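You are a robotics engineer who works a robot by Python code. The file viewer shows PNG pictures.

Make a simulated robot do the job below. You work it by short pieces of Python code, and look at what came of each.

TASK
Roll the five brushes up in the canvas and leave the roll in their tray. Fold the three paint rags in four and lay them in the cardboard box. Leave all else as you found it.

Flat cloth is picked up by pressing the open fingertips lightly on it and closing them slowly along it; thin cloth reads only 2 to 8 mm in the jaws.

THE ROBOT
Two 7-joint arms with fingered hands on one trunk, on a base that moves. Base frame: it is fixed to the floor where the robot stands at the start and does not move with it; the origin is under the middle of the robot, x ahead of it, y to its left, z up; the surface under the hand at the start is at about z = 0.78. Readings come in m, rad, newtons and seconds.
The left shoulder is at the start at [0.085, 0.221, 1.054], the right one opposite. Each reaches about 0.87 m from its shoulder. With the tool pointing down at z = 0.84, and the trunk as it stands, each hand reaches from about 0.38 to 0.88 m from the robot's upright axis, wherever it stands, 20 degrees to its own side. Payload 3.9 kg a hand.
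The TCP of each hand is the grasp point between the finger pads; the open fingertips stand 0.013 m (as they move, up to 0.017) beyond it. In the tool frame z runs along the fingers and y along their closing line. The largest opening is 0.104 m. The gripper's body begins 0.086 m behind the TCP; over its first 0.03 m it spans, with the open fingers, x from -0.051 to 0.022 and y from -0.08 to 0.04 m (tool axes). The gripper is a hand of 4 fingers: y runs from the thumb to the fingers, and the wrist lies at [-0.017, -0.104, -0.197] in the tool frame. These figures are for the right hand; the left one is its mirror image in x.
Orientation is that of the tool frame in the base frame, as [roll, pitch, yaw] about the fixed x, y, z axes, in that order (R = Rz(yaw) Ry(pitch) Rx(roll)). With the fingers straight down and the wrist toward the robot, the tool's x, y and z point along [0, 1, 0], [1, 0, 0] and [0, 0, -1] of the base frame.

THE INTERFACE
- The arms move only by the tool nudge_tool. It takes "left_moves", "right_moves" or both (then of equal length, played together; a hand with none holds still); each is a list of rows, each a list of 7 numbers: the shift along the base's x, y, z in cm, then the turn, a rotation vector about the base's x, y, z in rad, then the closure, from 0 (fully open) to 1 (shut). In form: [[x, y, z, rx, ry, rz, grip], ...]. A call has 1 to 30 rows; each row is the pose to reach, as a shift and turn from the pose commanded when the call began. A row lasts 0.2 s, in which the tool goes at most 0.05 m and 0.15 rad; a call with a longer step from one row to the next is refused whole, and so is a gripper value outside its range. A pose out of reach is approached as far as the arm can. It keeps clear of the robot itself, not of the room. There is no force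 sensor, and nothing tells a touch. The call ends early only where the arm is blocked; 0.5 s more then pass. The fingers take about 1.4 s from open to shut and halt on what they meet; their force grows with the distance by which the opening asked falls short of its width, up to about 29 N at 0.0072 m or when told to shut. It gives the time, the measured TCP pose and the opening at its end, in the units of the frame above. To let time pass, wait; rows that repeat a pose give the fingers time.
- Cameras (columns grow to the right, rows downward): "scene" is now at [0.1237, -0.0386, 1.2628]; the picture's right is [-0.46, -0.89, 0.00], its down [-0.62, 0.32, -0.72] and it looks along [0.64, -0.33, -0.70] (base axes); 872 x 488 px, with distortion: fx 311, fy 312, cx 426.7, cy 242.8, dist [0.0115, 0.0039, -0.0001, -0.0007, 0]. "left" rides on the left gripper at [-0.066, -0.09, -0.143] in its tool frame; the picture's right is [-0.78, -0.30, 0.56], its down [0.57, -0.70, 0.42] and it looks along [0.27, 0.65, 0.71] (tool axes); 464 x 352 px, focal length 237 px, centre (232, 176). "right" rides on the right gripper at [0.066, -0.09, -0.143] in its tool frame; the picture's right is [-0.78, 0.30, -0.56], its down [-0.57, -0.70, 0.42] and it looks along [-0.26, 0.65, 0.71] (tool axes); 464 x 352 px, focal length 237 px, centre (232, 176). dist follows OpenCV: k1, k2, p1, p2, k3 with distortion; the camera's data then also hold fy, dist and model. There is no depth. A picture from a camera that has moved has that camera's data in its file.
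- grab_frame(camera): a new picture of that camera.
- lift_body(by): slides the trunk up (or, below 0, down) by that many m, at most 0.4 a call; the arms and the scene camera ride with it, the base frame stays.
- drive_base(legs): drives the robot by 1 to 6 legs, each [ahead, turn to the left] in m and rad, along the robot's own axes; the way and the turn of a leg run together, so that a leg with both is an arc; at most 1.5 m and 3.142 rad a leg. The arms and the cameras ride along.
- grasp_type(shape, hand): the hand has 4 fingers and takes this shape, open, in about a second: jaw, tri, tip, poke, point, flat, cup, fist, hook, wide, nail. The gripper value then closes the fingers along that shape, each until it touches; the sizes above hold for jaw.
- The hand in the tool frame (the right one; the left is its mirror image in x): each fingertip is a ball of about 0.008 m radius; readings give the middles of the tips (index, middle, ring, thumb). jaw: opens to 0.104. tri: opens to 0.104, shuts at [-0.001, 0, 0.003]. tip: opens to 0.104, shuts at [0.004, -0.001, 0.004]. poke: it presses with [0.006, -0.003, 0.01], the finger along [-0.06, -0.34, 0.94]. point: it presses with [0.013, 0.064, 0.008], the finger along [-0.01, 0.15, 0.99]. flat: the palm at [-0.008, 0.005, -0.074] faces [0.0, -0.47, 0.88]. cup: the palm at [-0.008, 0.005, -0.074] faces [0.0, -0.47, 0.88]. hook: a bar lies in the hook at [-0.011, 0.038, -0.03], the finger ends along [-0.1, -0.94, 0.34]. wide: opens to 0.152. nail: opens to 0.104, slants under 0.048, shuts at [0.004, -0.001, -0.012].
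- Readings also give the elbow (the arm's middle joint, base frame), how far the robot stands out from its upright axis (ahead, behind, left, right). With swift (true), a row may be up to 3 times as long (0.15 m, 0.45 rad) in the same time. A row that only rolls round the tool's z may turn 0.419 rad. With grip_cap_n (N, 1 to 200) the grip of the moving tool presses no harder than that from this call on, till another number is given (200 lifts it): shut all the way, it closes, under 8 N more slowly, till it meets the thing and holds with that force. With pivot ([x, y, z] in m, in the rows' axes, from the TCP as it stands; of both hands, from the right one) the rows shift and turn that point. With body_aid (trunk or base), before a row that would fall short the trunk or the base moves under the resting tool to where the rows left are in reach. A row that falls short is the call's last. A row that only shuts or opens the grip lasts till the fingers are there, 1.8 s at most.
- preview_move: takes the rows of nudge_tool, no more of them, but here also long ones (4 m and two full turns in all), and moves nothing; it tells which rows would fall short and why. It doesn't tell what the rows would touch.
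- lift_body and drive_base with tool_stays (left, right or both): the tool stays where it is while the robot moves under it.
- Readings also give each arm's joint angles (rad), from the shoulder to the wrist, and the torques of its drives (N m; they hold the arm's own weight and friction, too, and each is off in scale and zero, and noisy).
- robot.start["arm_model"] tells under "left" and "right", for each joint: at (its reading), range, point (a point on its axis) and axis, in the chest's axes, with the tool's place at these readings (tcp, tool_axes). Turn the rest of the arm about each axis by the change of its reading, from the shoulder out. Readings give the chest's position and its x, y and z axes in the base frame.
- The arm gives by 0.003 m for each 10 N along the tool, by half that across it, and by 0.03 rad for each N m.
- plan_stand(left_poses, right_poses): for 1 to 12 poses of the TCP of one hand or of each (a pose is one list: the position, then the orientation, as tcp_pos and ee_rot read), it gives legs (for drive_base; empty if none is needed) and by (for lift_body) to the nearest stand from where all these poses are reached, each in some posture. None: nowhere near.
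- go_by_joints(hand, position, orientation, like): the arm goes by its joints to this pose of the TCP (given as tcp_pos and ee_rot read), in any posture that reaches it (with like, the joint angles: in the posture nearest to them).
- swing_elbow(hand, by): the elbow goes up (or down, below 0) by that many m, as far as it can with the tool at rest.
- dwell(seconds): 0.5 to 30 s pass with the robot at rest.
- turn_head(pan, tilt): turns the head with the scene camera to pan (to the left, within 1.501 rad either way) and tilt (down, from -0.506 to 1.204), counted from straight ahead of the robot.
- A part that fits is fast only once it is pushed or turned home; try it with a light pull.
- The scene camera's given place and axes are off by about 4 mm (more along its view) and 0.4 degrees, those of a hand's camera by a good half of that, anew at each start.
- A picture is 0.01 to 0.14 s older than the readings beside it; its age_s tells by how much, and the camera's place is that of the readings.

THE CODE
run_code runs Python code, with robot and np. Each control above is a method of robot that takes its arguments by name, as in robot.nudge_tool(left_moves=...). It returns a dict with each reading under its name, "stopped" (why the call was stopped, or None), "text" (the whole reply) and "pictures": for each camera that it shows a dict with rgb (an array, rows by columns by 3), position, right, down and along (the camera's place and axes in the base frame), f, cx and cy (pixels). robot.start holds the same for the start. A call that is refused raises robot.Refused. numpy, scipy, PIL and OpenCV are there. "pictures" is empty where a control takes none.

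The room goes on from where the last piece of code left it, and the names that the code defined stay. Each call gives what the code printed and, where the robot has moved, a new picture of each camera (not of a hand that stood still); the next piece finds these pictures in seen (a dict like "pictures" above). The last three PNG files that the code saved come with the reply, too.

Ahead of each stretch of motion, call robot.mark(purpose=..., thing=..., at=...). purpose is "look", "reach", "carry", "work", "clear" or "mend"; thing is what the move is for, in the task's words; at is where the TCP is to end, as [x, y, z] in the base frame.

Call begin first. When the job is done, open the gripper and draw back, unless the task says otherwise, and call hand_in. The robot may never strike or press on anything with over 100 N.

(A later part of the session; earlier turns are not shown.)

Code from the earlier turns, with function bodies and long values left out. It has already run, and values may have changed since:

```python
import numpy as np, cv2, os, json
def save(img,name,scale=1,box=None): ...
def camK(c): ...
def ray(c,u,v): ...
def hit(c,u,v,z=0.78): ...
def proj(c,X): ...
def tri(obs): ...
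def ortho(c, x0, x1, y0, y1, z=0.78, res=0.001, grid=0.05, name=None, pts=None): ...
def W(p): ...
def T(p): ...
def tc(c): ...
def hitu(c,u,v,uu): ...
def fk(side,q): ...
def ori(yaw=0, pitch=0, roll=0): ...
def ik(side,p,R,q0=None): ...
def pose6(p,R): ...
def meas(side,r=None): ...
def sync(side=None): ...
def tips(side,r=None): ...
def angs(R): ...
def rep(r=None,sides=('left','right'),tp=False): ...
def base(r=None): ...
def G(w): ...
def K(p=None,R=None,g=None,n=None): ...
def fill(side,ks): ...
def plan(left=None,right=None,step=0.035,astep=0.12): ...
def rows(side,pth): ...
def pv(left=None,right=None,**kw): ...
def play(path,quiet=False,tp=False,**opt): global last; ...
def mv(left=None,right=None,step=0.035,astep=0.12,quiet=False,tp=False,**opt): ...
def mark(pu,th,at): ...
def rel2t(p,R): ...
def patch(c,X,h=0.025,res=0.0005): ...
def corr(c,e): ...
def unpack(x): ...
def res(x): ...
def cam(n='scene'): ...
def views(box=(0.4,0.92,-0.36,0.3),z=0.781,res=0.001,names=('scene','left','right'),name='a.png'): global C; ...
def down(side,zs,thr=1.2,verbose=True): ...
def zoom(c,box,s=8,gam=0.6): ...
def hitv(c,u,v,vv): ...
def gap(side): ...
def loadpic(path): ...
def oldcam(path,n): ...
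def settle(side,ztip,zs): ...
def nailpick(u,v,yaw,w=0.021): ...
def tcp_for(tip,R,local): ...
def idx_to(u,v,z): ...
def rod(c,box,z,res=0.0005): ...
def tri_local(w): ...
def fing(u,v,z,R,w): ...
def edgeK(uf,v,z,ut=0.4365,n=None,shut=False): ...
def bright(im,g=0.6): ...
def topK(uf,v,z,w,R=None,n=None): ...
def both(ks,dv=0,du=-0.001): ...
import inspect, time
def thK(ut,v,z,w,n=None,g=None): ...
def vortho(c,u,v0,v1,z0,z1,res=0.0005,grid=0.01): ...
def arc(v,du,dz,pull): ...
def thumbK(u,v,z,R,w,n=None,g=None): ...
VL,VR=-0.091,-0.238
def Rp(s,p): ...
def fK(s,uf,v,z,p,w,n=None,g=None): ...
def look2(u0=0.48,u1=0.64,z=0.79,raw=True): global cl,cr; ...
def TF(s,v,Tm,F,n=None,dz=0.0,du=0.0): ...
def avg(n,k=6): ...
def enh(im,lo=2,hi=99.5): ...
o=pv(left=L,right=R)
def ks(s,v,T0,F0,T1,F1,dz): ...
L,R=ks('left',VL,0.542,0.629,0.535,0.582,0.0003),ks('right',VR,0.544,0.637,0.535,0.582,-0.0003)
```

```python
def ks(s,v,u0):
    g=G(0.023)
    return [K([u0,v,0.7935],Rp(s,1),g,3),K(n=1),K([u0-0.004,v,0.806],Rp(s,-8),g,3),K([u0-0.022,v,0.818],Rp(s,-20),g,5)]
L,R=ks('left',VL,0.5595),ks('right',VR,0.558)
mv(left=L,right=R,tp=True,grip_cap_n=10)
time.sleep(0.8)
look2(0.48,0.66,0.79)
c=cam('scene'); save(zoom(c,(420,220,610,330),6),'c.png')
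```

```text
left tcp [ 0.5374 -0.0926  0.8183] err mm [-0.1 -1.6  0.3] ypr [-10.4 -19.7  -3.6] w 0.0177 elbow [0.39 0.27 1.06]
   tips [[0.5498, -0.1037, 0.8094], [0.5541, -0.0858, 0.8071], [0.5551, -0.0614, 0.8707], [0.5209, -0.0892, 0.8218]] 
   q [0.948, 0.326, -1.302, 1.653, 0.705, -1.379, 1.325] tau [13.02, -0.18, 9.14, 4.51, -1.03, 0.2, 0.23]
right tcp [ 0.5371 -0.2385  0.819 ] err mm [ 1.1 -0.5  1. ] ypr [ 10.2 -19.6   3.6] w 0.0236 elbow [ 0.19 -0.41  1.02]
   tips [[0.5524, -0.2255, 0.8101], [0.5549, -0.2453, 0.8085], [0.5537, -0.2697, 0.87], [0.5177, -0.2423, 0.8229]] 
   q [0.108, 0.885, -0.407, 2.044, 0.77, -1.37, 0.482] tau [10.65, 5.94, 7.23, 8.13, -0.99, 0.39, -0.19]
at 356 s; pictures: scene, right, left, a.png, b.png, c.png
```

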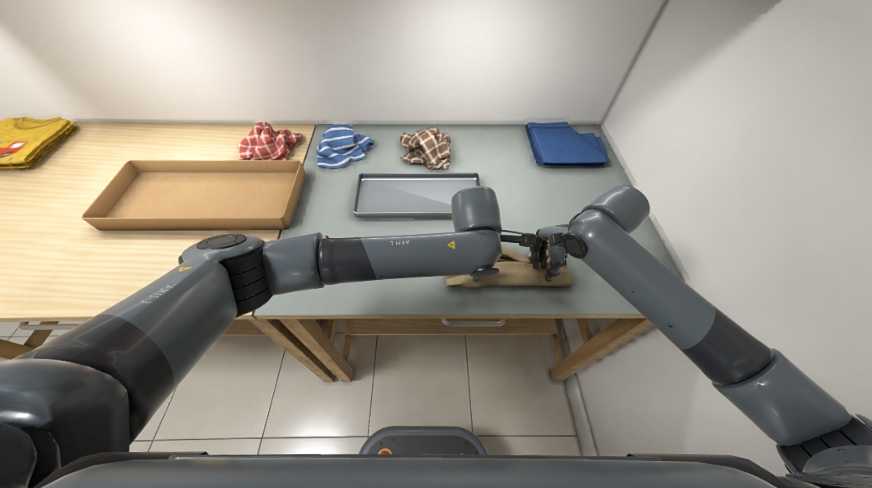

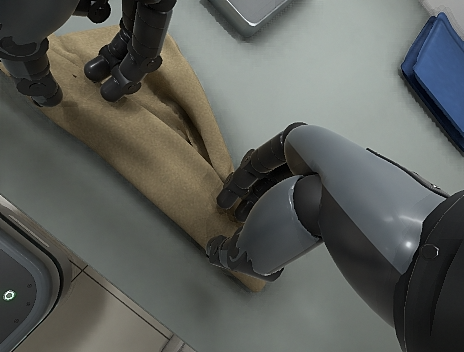

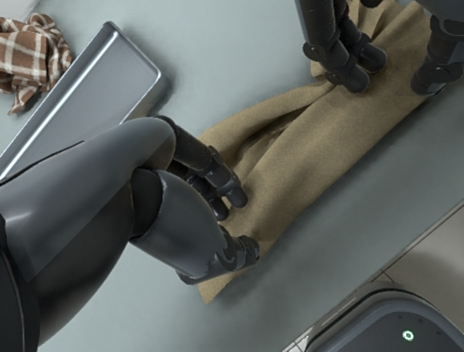

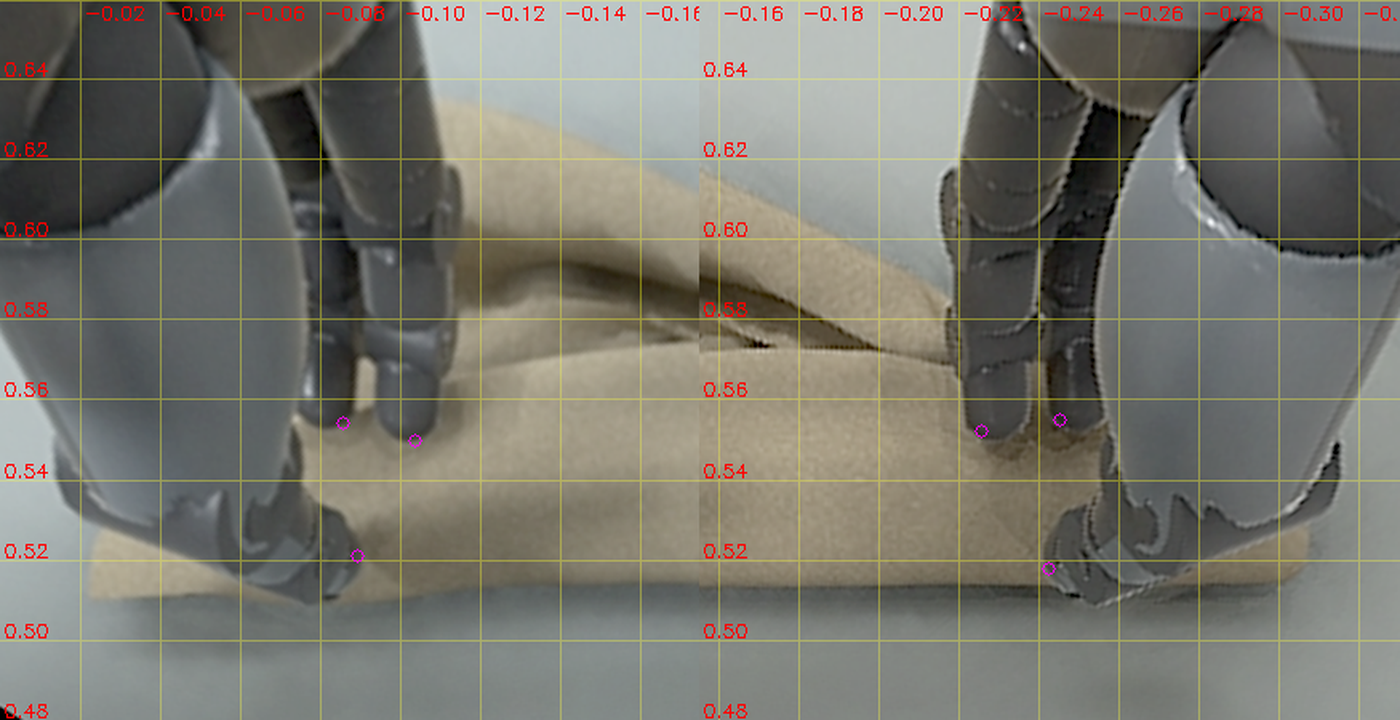

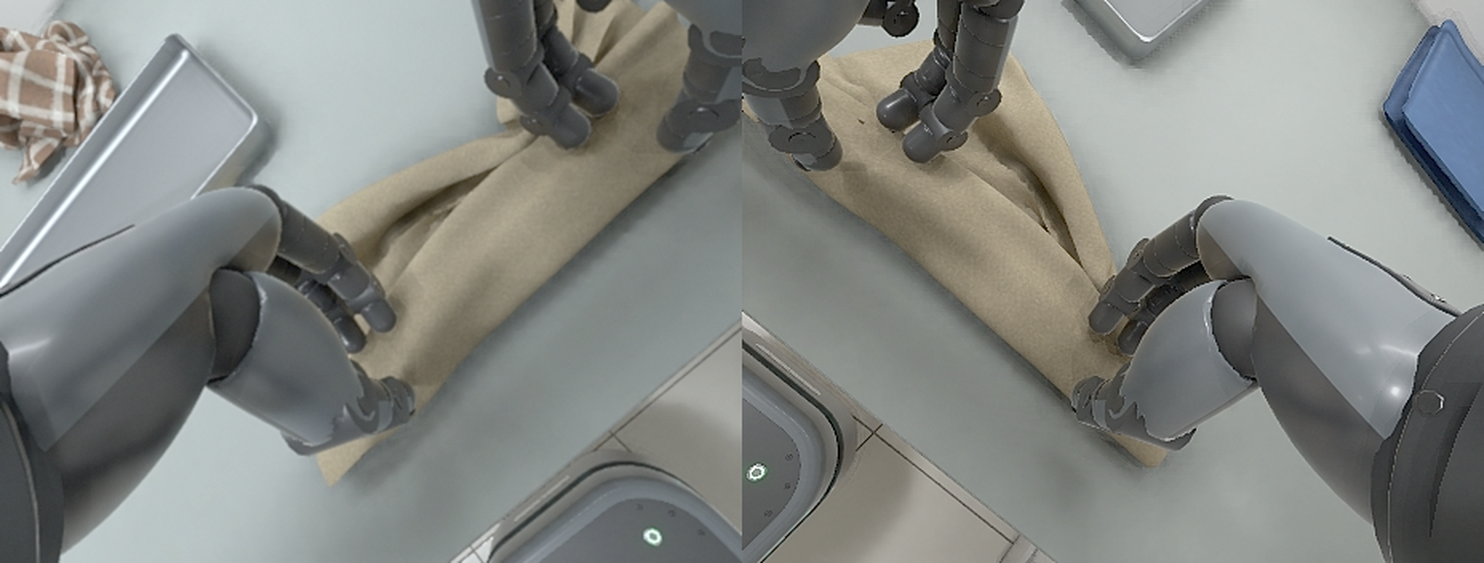

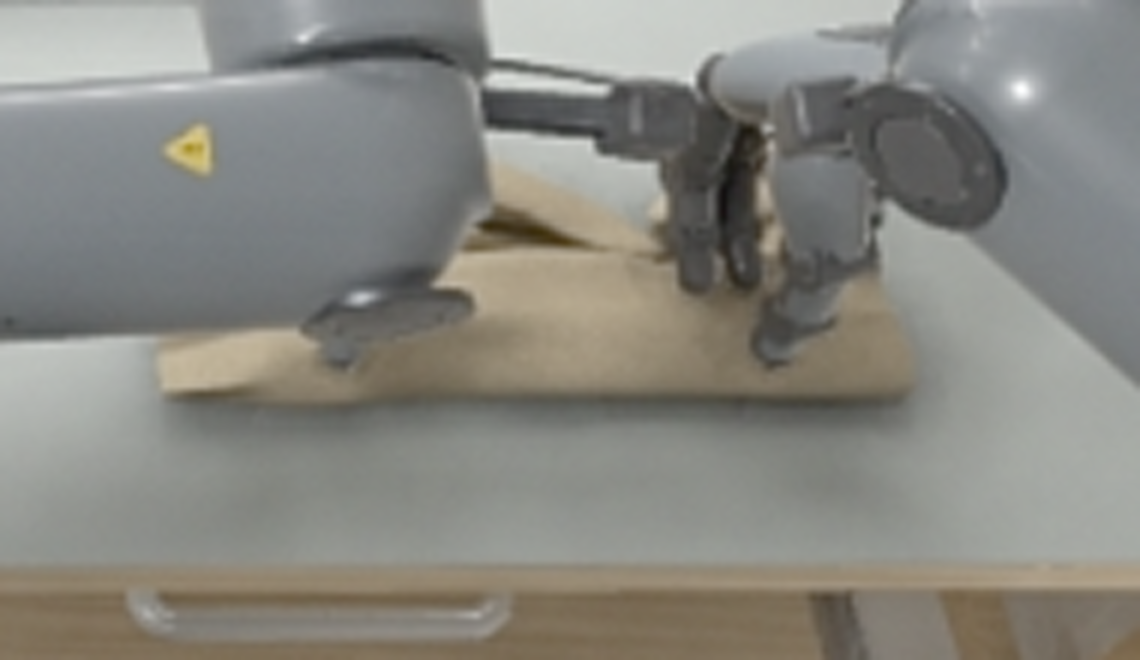

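```python
mark('look','canvas',[0.55,-0.28,0.88])
mv(left=[K([0.545,-0.075,0.85],Rp('left',-22),G(0.03),2),K([0.555,-0.05,0.885],Rp('left',-28),G(0.035),2)],
   right=[K([0.545,-0.25,0.85],Rp('right',-22),G(0.03),2),K([0.555,-0.275,0.885],Rp('right',-28),G(0.035),2)])
cl,cr=avg('left'),avg('right')
a=ortho(cl,0.48,0.68,-0.20,0.0,0.786,0.0004,0.02)
b=ortho(cr,0.48,0.68,-0.33,-0.14,0.786,0.0004,0.02)
save(np.hstack([enh(a),enh(b)]),'a.png',1.6)
save(np.hstack([enh(zoom(cl,(200,20,464,300),3,0.8)),enh(zoom(cr,(0,20,264,300),3,0.8))]),'b.png')
c=avg('scene'); save(zoom(c,(420,220,610,330),6),'c.png')
```

```text
left tcp [ 0.5556 -0.0498  0.8854] err mm [0.6 0.2 0.4] ypr [ -9.7 -27.1  -5.3] w 0.0341 elbow [0.4  0.3  1.08]
right tcp [ 0.5557 -0.2759  0.8843] err mm [ 0.7 -0.9 -0.7] ypr [  9.7 -27.4   5.2] w 0.0332 elbow [ 0.23 -0.42  1.05]
at 357 s; pictures: scene, right, left, a.png, b.png, c.png
```

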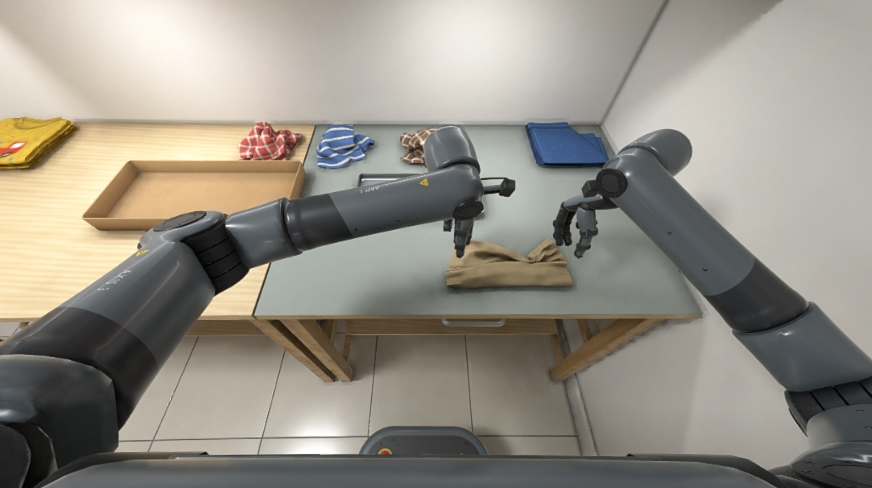

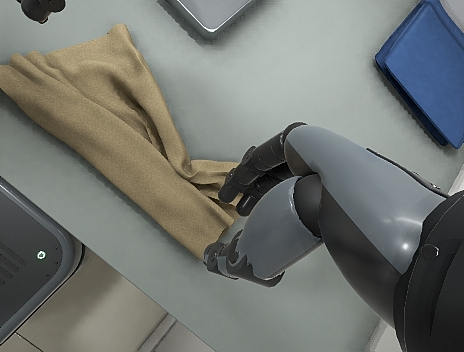

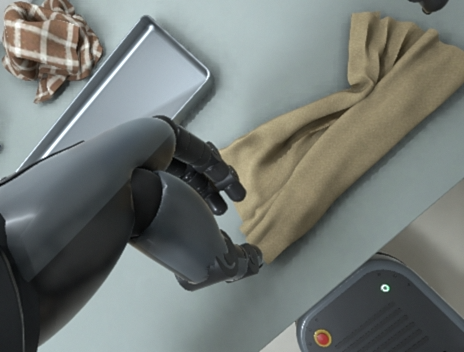

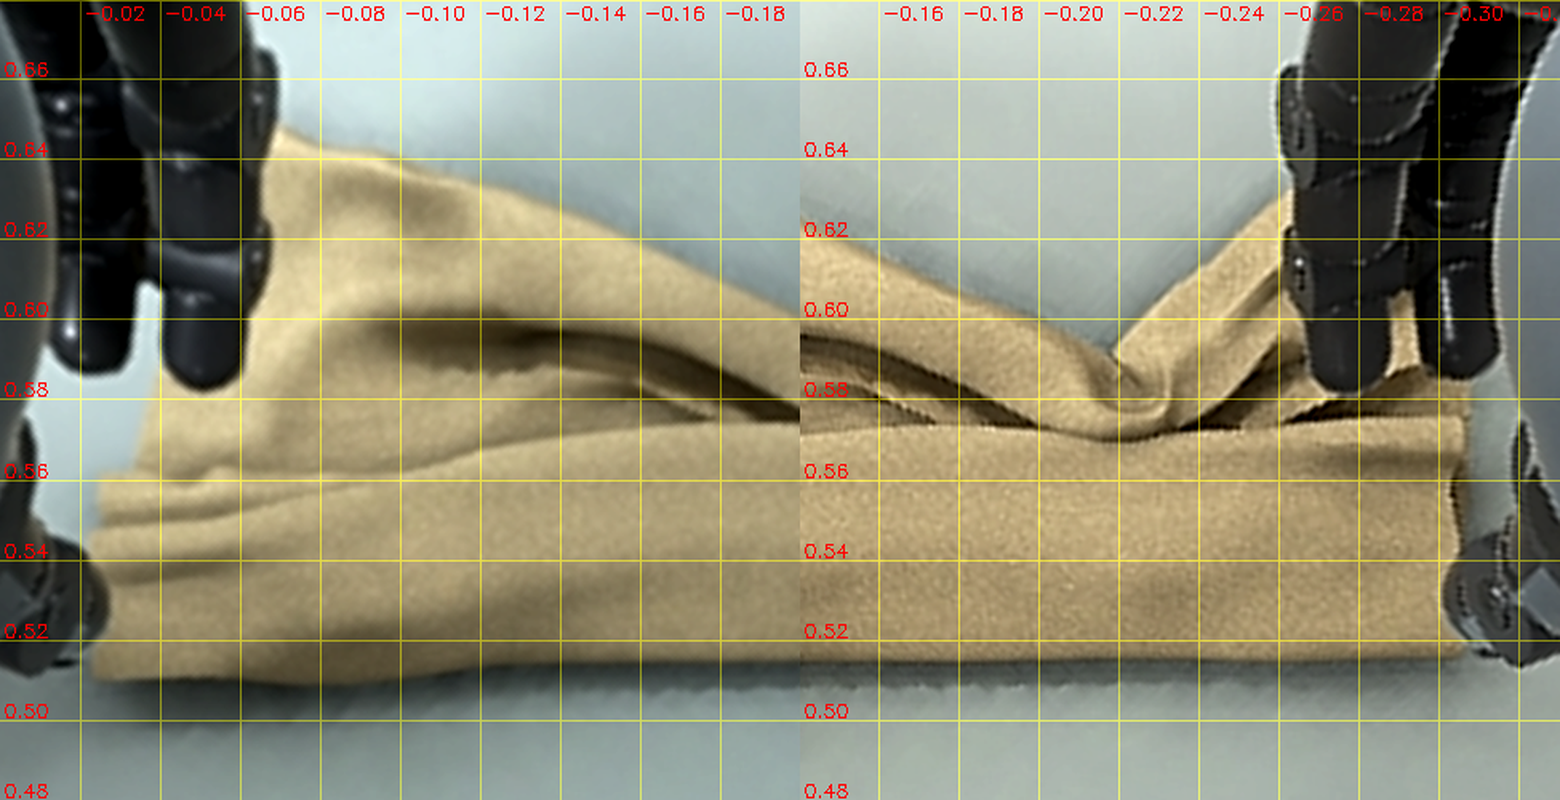

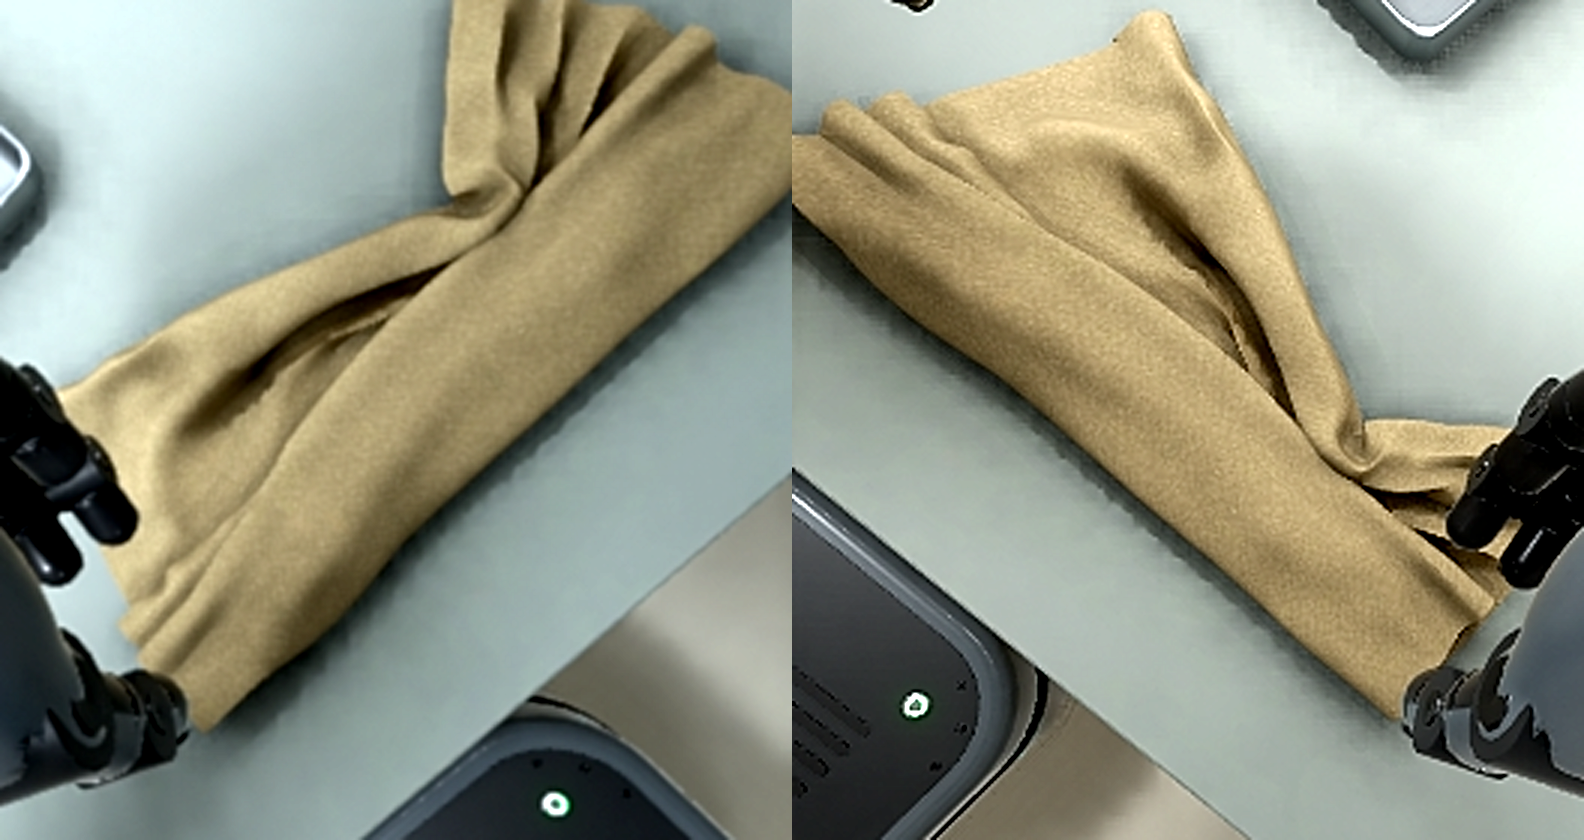

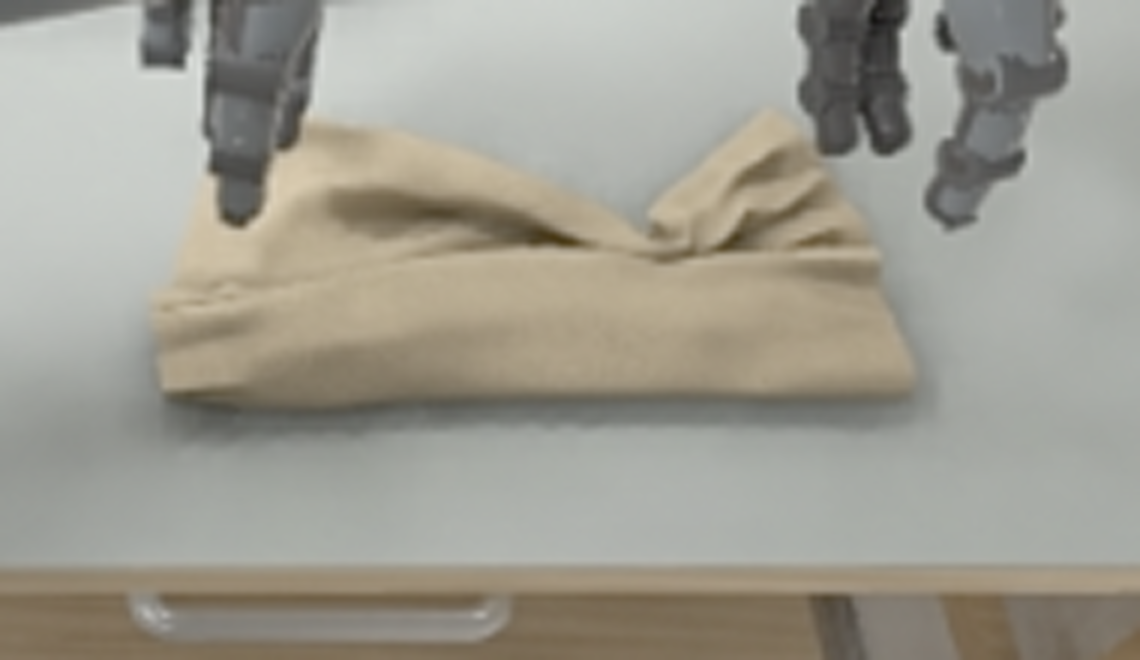

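```python
mark('mend','canvas',[0.475,VR,0.822])
last=robot.swing_elbow(hand='right',by=-0.07); rep()
def ks(s,v,dz):
    w=0.03
    return [fK(s,0.549,v,0.825,-45,w,3),fK(s,0.547,v,0.8025+dz,-45,w,3),K(n=1),fK(s,0.491,v,0.8020+dz,-45,w,10),fK(s,0.491,v,0.825,-42,w,2)]
L,R=ks('left',VL,0.0),ks('right',VR,-0.0003)
o=pv(left=L,right=R)
if 'every row' in o['text']:
    mv(left=L,right=R,tp=True)
    look2(0.45,0.66,0.786)
    c=cam('scene'); ortho(c,0.43,0.70,-0.36,0.02,0.786,0.0004,0.02,'c.png')
```

```text
left tcp [ 0.5556 -0.0502  0.8851] err mm [ 0.6 -0.2  0.1] ypr [ -9.7 -27.8  -5.3] w 0.0341 elbow [0.4  0.3  1.08]
right tcp [ 0.5563 -0.2737  0.8843] err mm [ 1.3  1.3 -0.7] ypr [  9.5 -27.2   5.4] w 0.0331 elbow [ 0.23 -0.35  0.98]
every row is in reach
left fingertips at the last pose, as now bent (base frame): [[0.455, -0.212, 0.825], [0.462, -0.193, 0.822], [0.485, -0.173, 0.884], [0.425, -0.186, 0.858]]
right fingertips at the last pose, as now bent (base frame): [[0.431, -0.328, 0.825], [0.429, -0.348, 0.823], [0.441, -0.376, 0.885], [0.392, -0.338, 0.858]]
left tcp [ 0.4758 -0.0914  0.843 ] err mm [-1.1 -0.4 -0.1] ypr [ -8.2 -41.5  -7.4] w 0.0301 elbow [0.39 0.27 1.05]
   tips [[0.4882, -0.1043, 0.827], [0.492, -0.0852, 0.823], [0.5106, -0.0609, 0.8838], [0.4567, -0.0873, 0.8572]] 
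   q [0.937, 0.302, -1.162, 1.651, 1.087, -1.55, 1.255] tau [13.42, -0.36, 9.17, 4.53, -0.53, 0.17, 0.07]
right tcp [ 0.479  -0.2372  0.8431] err mm [2.1 0.8 0. ] ypr [  8.  -41.4   7.2] w 0.0295 elbow [ 0.21 -0.4   1.01]
   tips [[0.4926, -0.2241, 0.8265], [0.4953, -0.2436, 0.8239], [0.5135, -0.2684, 0.8842], [0.4596, -0.2415, 0.8573]] 
   q [0.19, 0.843, -0.354, 2.009, 1.028, -1.778, 0.506] tau [10.4, 6.37, 7.85, 8.39, -0.73, 0.08, -0.18]
at 363 s; pictures: scene, right, left, a.png, b.png, c.png
```

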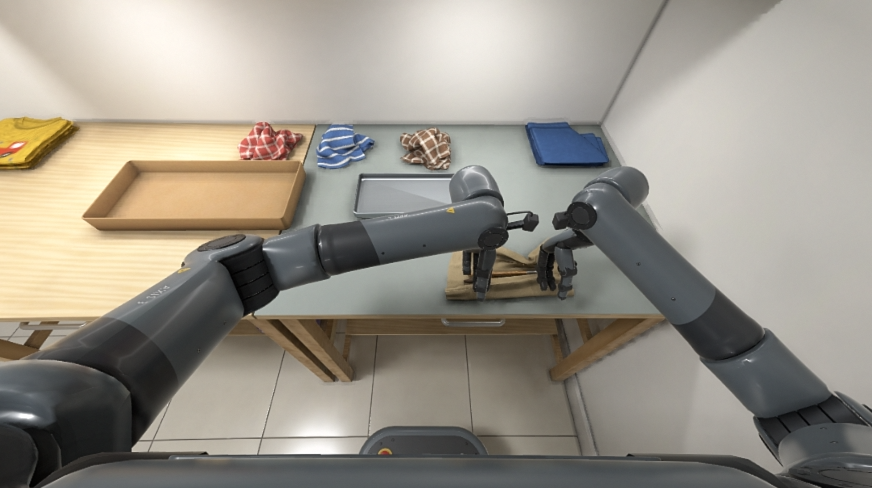

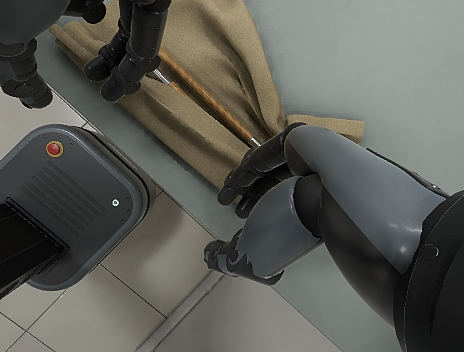

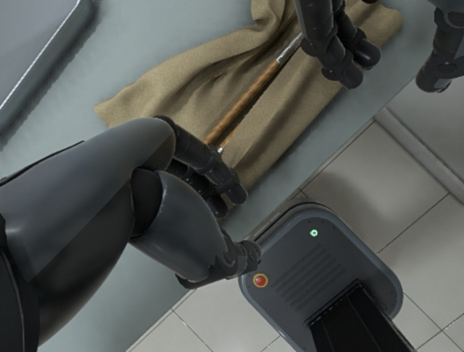

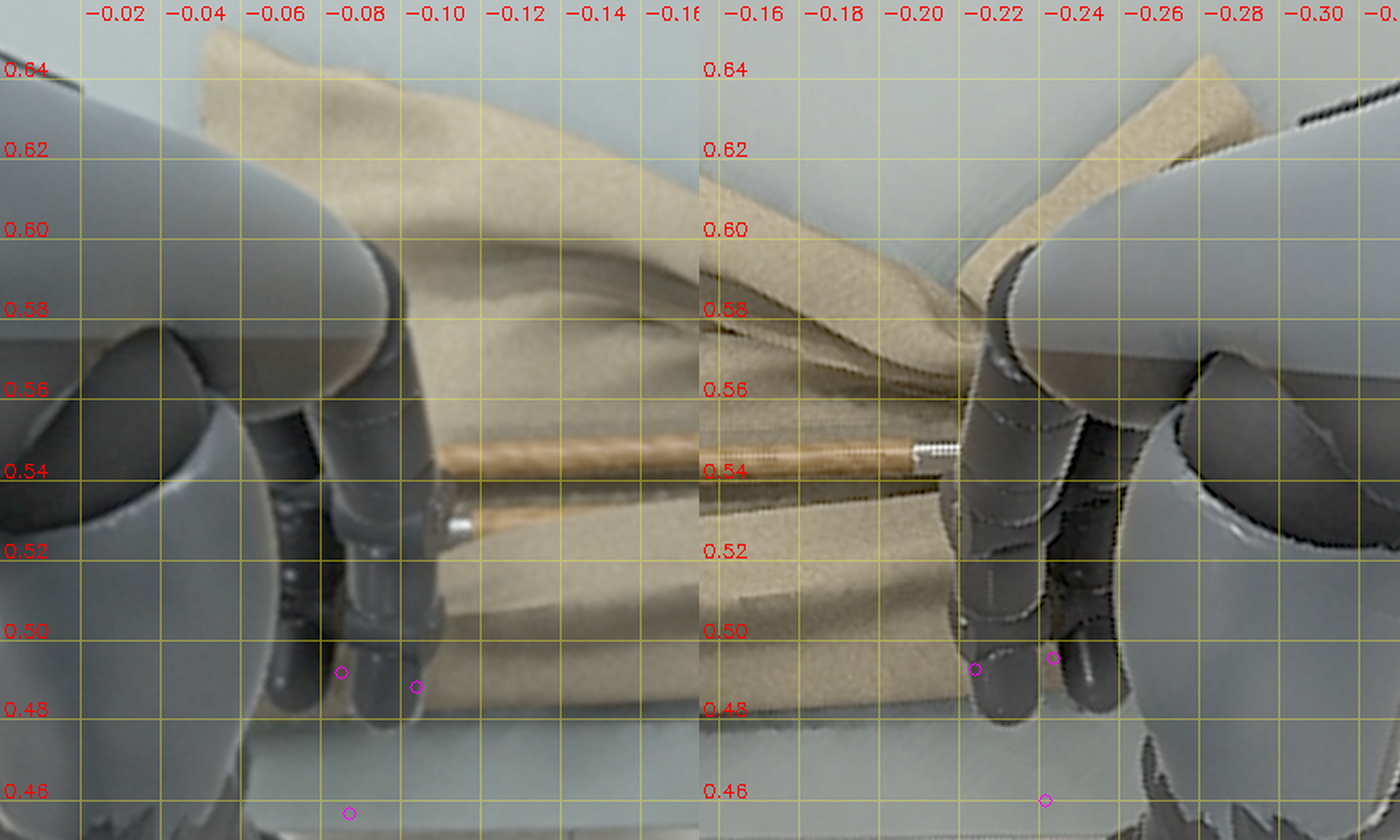

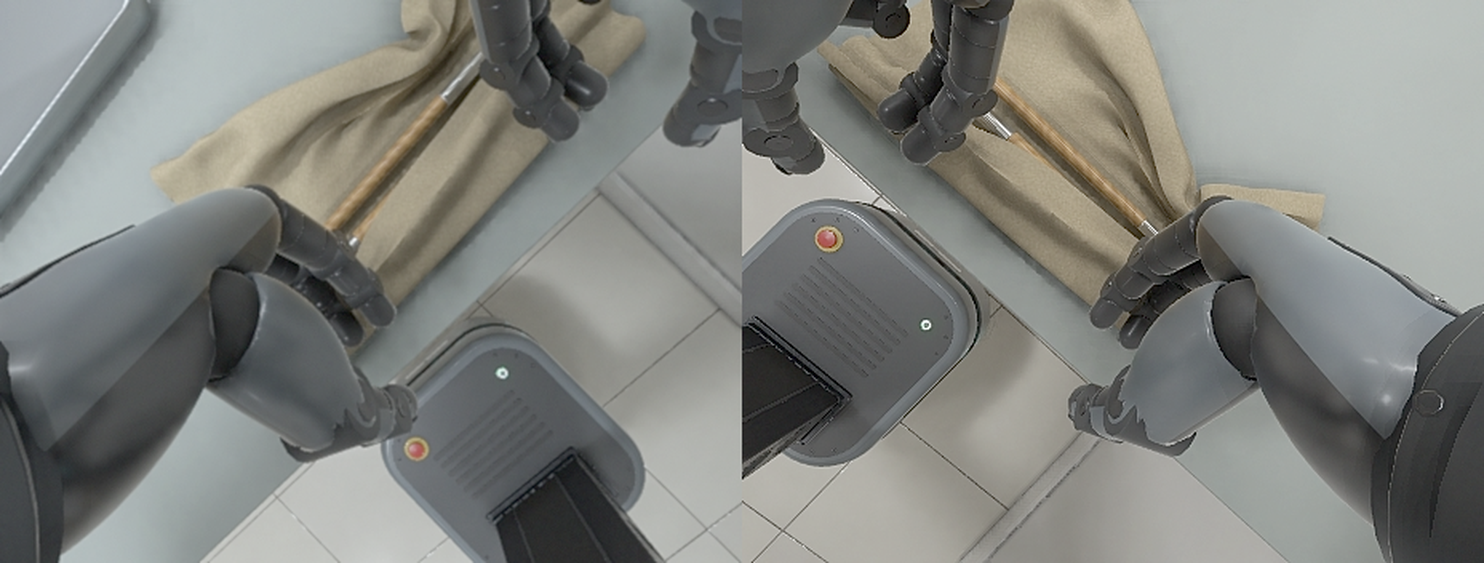

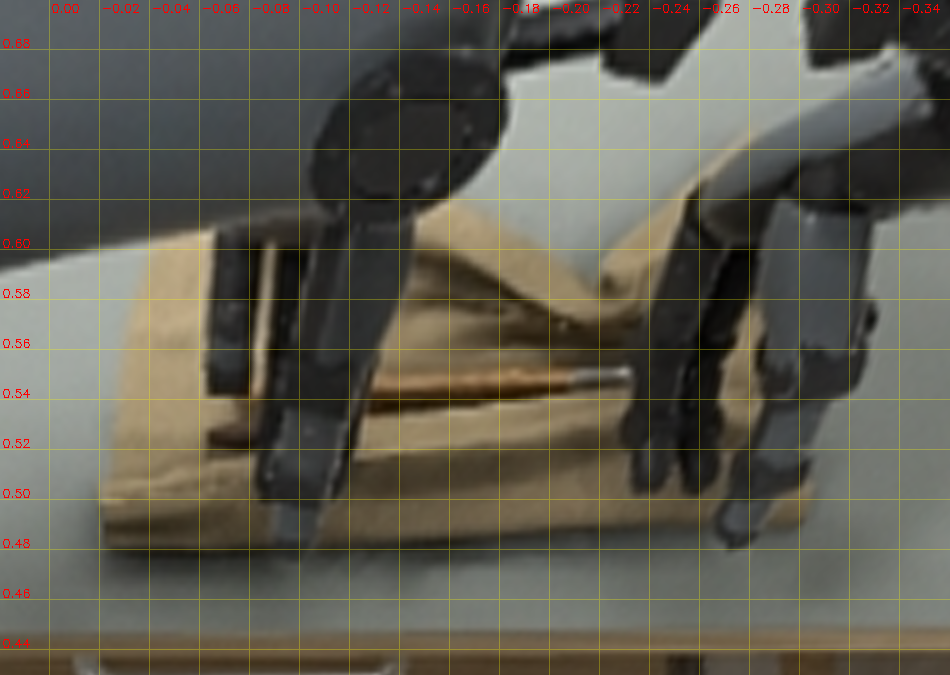

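```python
cl,cr=avg('left'),avg('right')
save(enh(zoom(cl,(90,0,410,220),4.5,0.8)),'a.png')
save(enh(zoom(cr,(40,0,380,220),4.5,0.8)),'b.png')
```

```text
at 363 s; pictures: a.png, b.png
```

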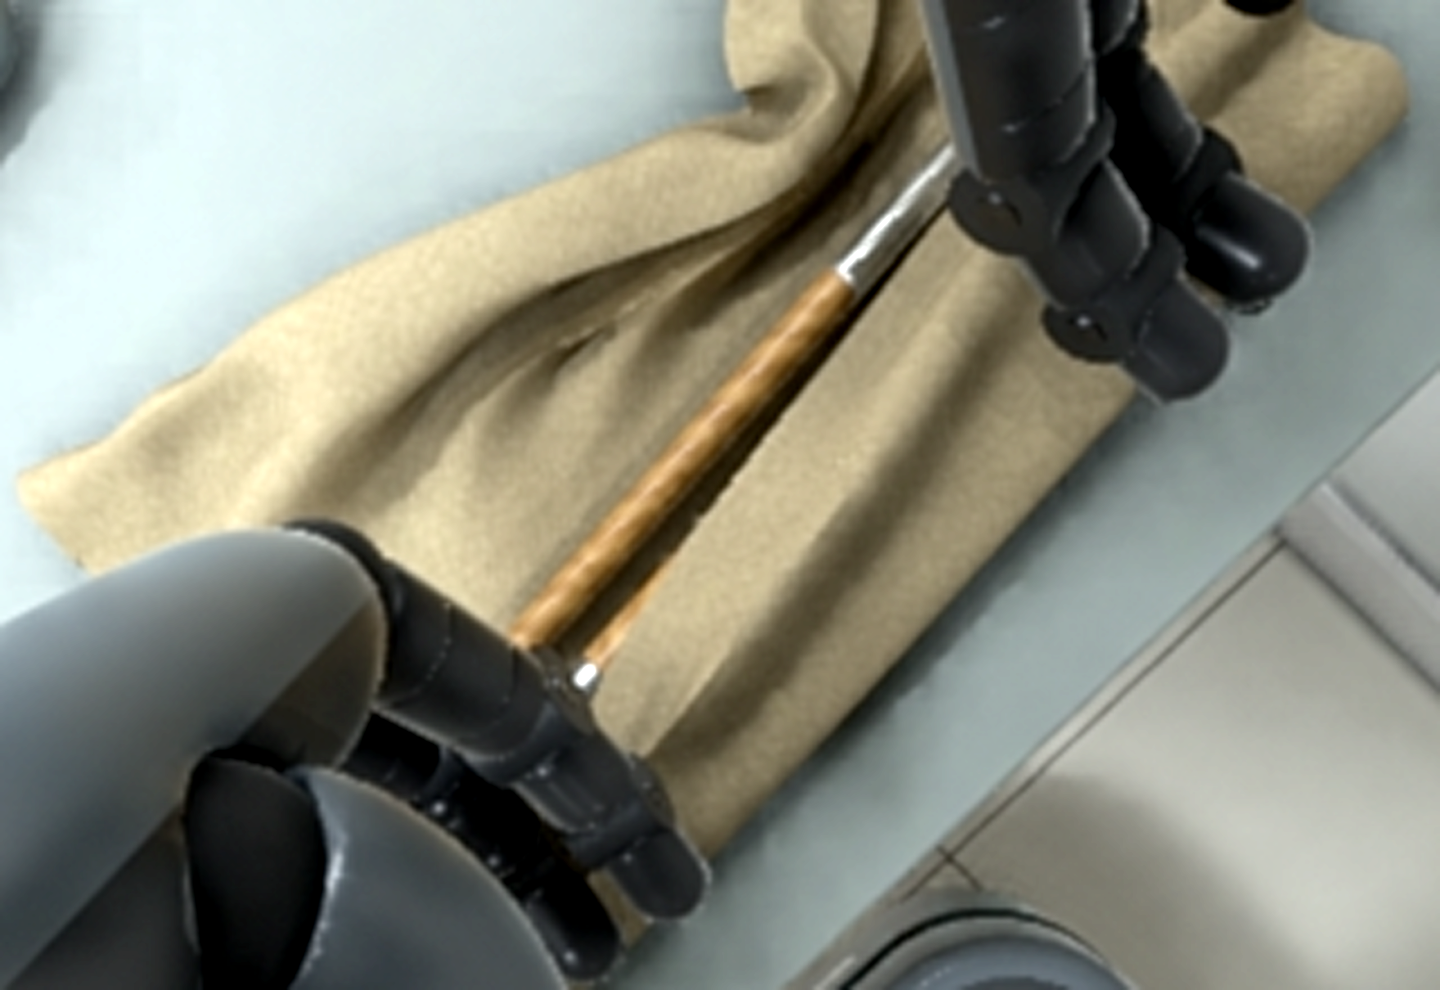

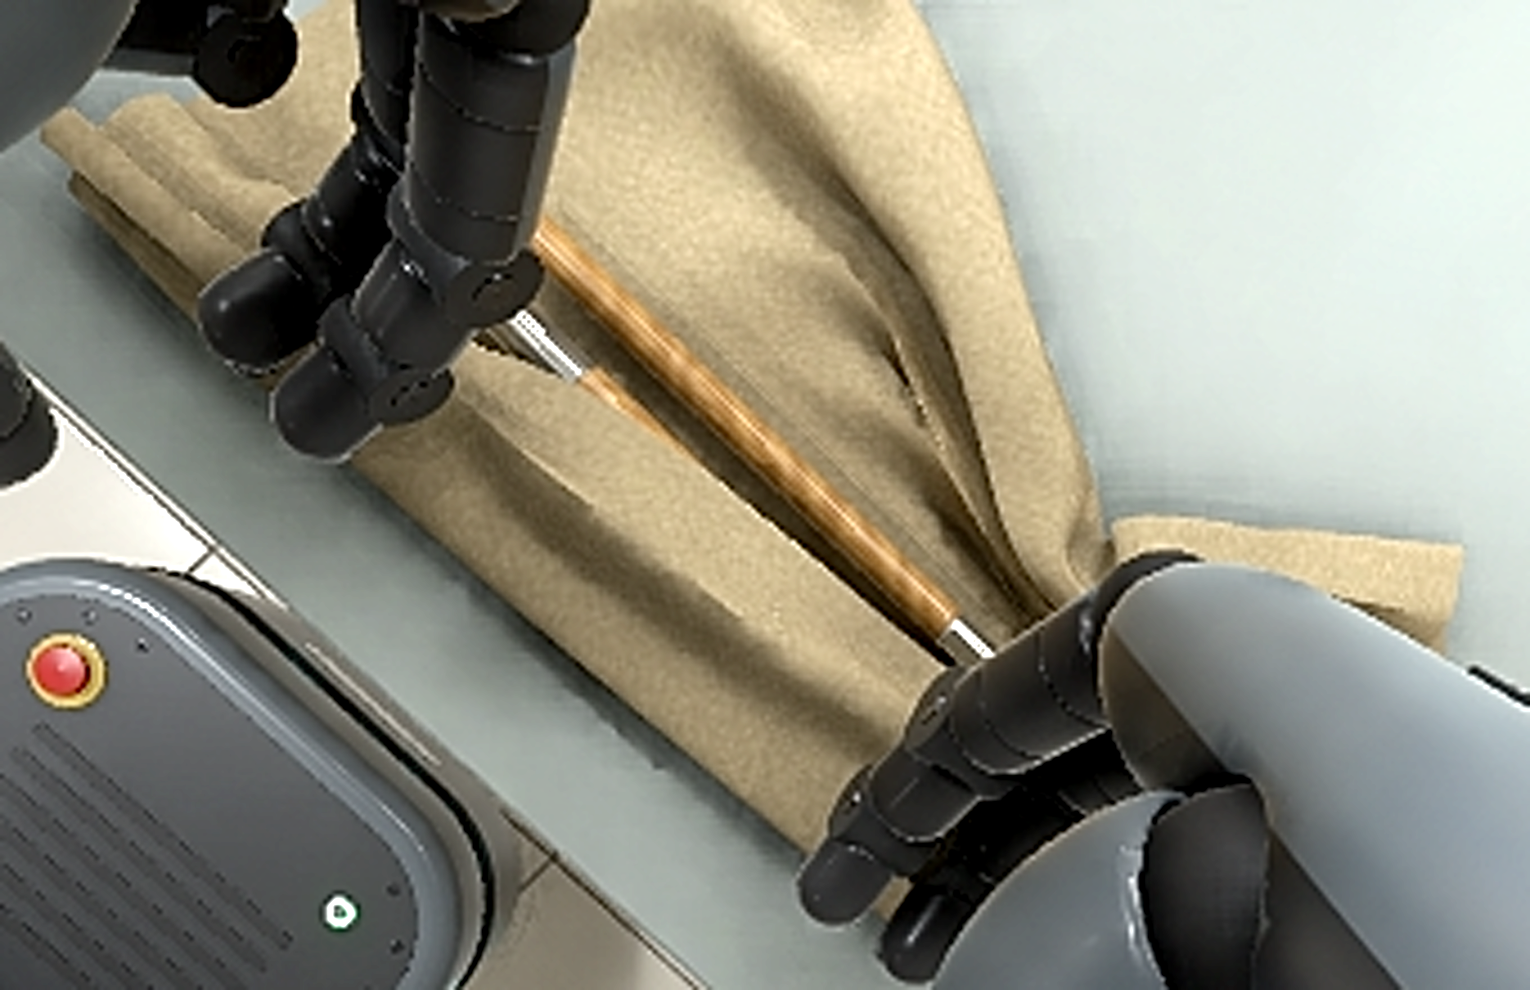

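```python
def ks(s,v,dz,d):
    w=0.03
    return [fK(s,0.488,v,0.8025+dz,-45,w,3),fK(s,0.488+d,v,0.8025+dz,-45,w,6),fK(s,0.495+d,v,0.825,-40,w,2)]
L,R=ks('left',VL,0.0,0.034),ks('right',VR,-0.0003,0.024)
L+=[K([0.59,-0.078,0.84],ori(-14,-12),G(0.03),4),K([0.63,-0.075,0.825],ori(-15,0),G(0.03),3)]
R+=[K([0.58,-0.25,0.84],ori(30,-12),G(0.034),4),K([0.612,-0.258,0.825],ori(42,0),G(0.034),3)]
o=pv(left=L,right=R)
if 'every row' in o['text']:
    mark('reach','canvas',R[-1]['p'])
    mv(left=L,right=R,tp=True)
    cl,cr=avg('left'),avg('right')
    a=ortho(cl,0.48,0.68,-0.20,0.0,0.788,0.0004,0.02,pts=list(tips('left')[[0,1,3]]))
    b=ortho(cr,0.48,0.68,-0.33,-0.14,0.788,0.0004,0.02,pts=list(tips('right')[[0,1,3]]))
    save(np.hstack([enh(a),enh(b)]),'a.png',1.6)
    save(np.hstack([bright(cl['rgb']),bright(cr['rgb'])]),'b.png',1.6)
```

```text
every row is in reach
left fingertips at the last pose, as now bent (base frame): [[0.612, -0.232, 0.821], [0.622, -0.214, 0.821], [0.605, -0.184, 0.879], [0.576, -0.202, 0.822]]
right fingertips at the last pose, as now bent (base frame): [[0.557, -0.368, 0.822], [0.566, -0.386, 0.822], [0.549, -0.417, 0.88], [0.52, -0.399, 0.823]]
left tcp [ 0.6293 -0.0749  0.8254] err mm [-0.7  0.1  0.4] ypr [-14.9  -0.3  -0.1] w 0.031 elbow [0.4  0.28 1.06]
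   tips [[0.6484, -0.0892, 0.8217], [0.6537, -0.07, 0.8213], [0.6303, -0.0444, 0.8791], [0.606, -0.0692, 0.8233]] 
   q [0.991, 0.382, -1.382, 1.555, 0.41, -1.15, 1.319] tau [14.43, 1.01, 9.24, 3.73, -1.15, 0.28, 0.24]
right tcp [ 0.6131 -0.2591  0.8256] err mm [ 1.1 -1.1  0.6] ypr [41.8 -0.1 -0.2] w 0.0329 elbow [ 0.2  -0.41  1.02]
   tips [[0.6254, -0.2353, 0.8224], [0.6385, -0.251, 0.822], [0.6276, -0.2866, 0.8793], [0.5944, -0.2764, 0.8221]] 
   q [0.15, 0.855, -0.279, 1.843, 1.068, -1.065, -0.339] tau [11.21, 7.41, 8.47, 8.66, -0.82, 0.67, -0.03]
at 368 s; pictures: scene, right, left, a.png, b.png
```

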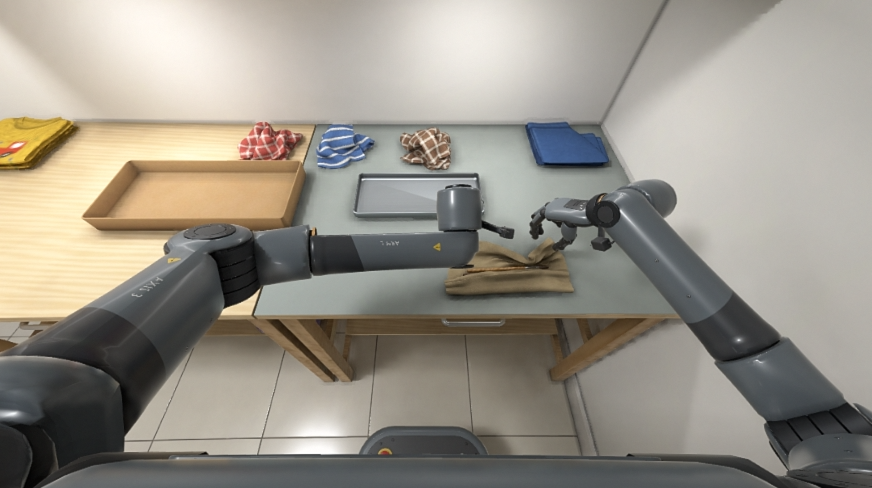

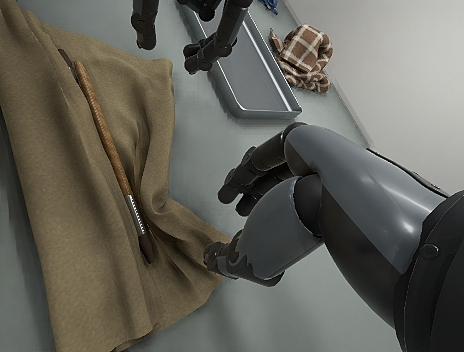

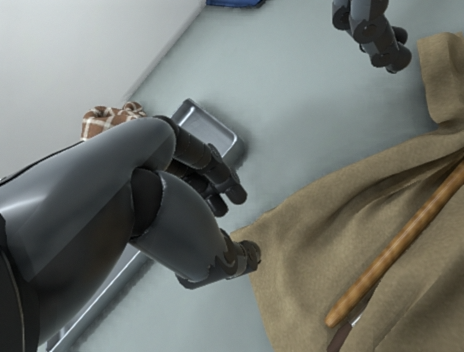

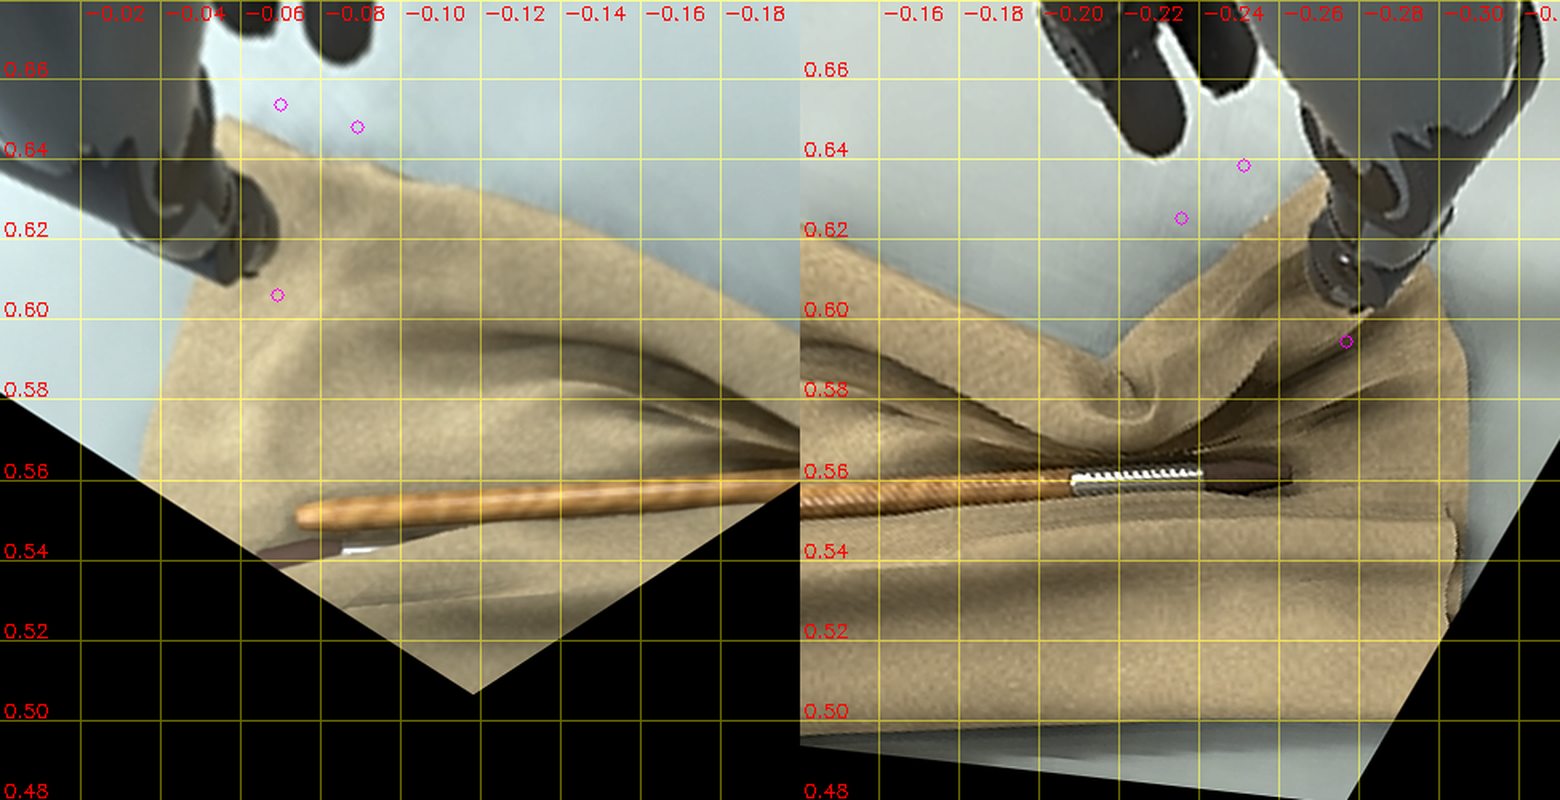

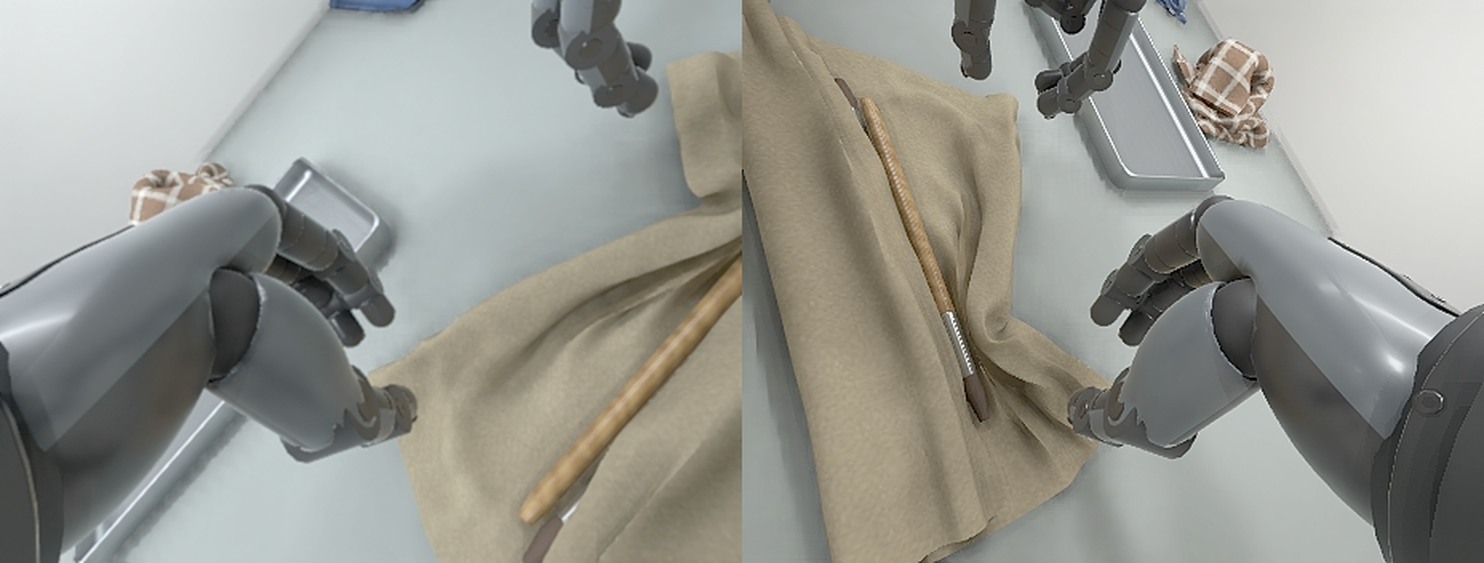

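```python
def pinchK(Tm,yaw,z,w,n=None,g=None,pitch=0):
    R_=ori(yaw,pitch)
    q=np.array([Tm[0],Tm[1],0])+R_@np.array([0,w/2+0.008,0]);q[2]=z
    return K(q,R_,G(w) if g is None else g,n)
def ks(Tm,yaw,w,z):
    d=np.array([np.cos(np.radians(yaw)),np.sin(np.radians(yaw))])
    return [pinchK(Tm,yaw,0.802,w,2),pinchK(Tm,yaw,z,w,3),K(n=1),pinchK(np.array(Tm)+0.004*d,yaw,z+0.0005,0,12,1.0),K(n=3)]
L=ks((0.596,-0.076),-15,0.036,0.7910);R=ks((0.592,-0.274),42,0.033,0.7906)
mv(left=L,right=R,tp=True,grip_cap_n=200)
look2(0.48,0.68,0.788)
```

```text
left tcp [ 0.6073 -0.0804  0.7911] err mm [-0.3 -1.2 -0.4] ypr [-14.9  -0.2  -0.1] w 0.0047 elbow [0.39 0.29 1.05]
   tips [[0.617, -0.0912, 0.7868], [0.6173, -0.0718, 0.7901], [0.6119, -0.0496, 0.8562], [0.6045, -0.0811, 0.7912]] 
   q [0.942, 0.36, -1.436, 1.539, 0.333, -1.129, 1.382] tau [11.8, 0.42, 7.26, 3.67, -0.45, 0.1, 0.15]
right tcp [ 0.6045 -0.2662  0.7931] err mm [ 3.6 -0.2  2. ] ypr [41.8 -0.  -0.2] w 0.0038 elbow [ 0.19 -0.41  1.01]
   tips [[0.6074, -0.253, 0.7888], [0.618, -0.2701, 0.7918], [0.6215, -0.2912, 0.8569], [0.6024, -0.2666, 0.7932]] 
   q [0.106, 0.838, -0.295, 1.803, 1.063, -1.002, -0.393] tau [9.02, 8.97, 7.23, 6.84, -0.77, 0.15, -0.21]
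at 372 s; pictures: scene, right, left, a.png, b.png
```

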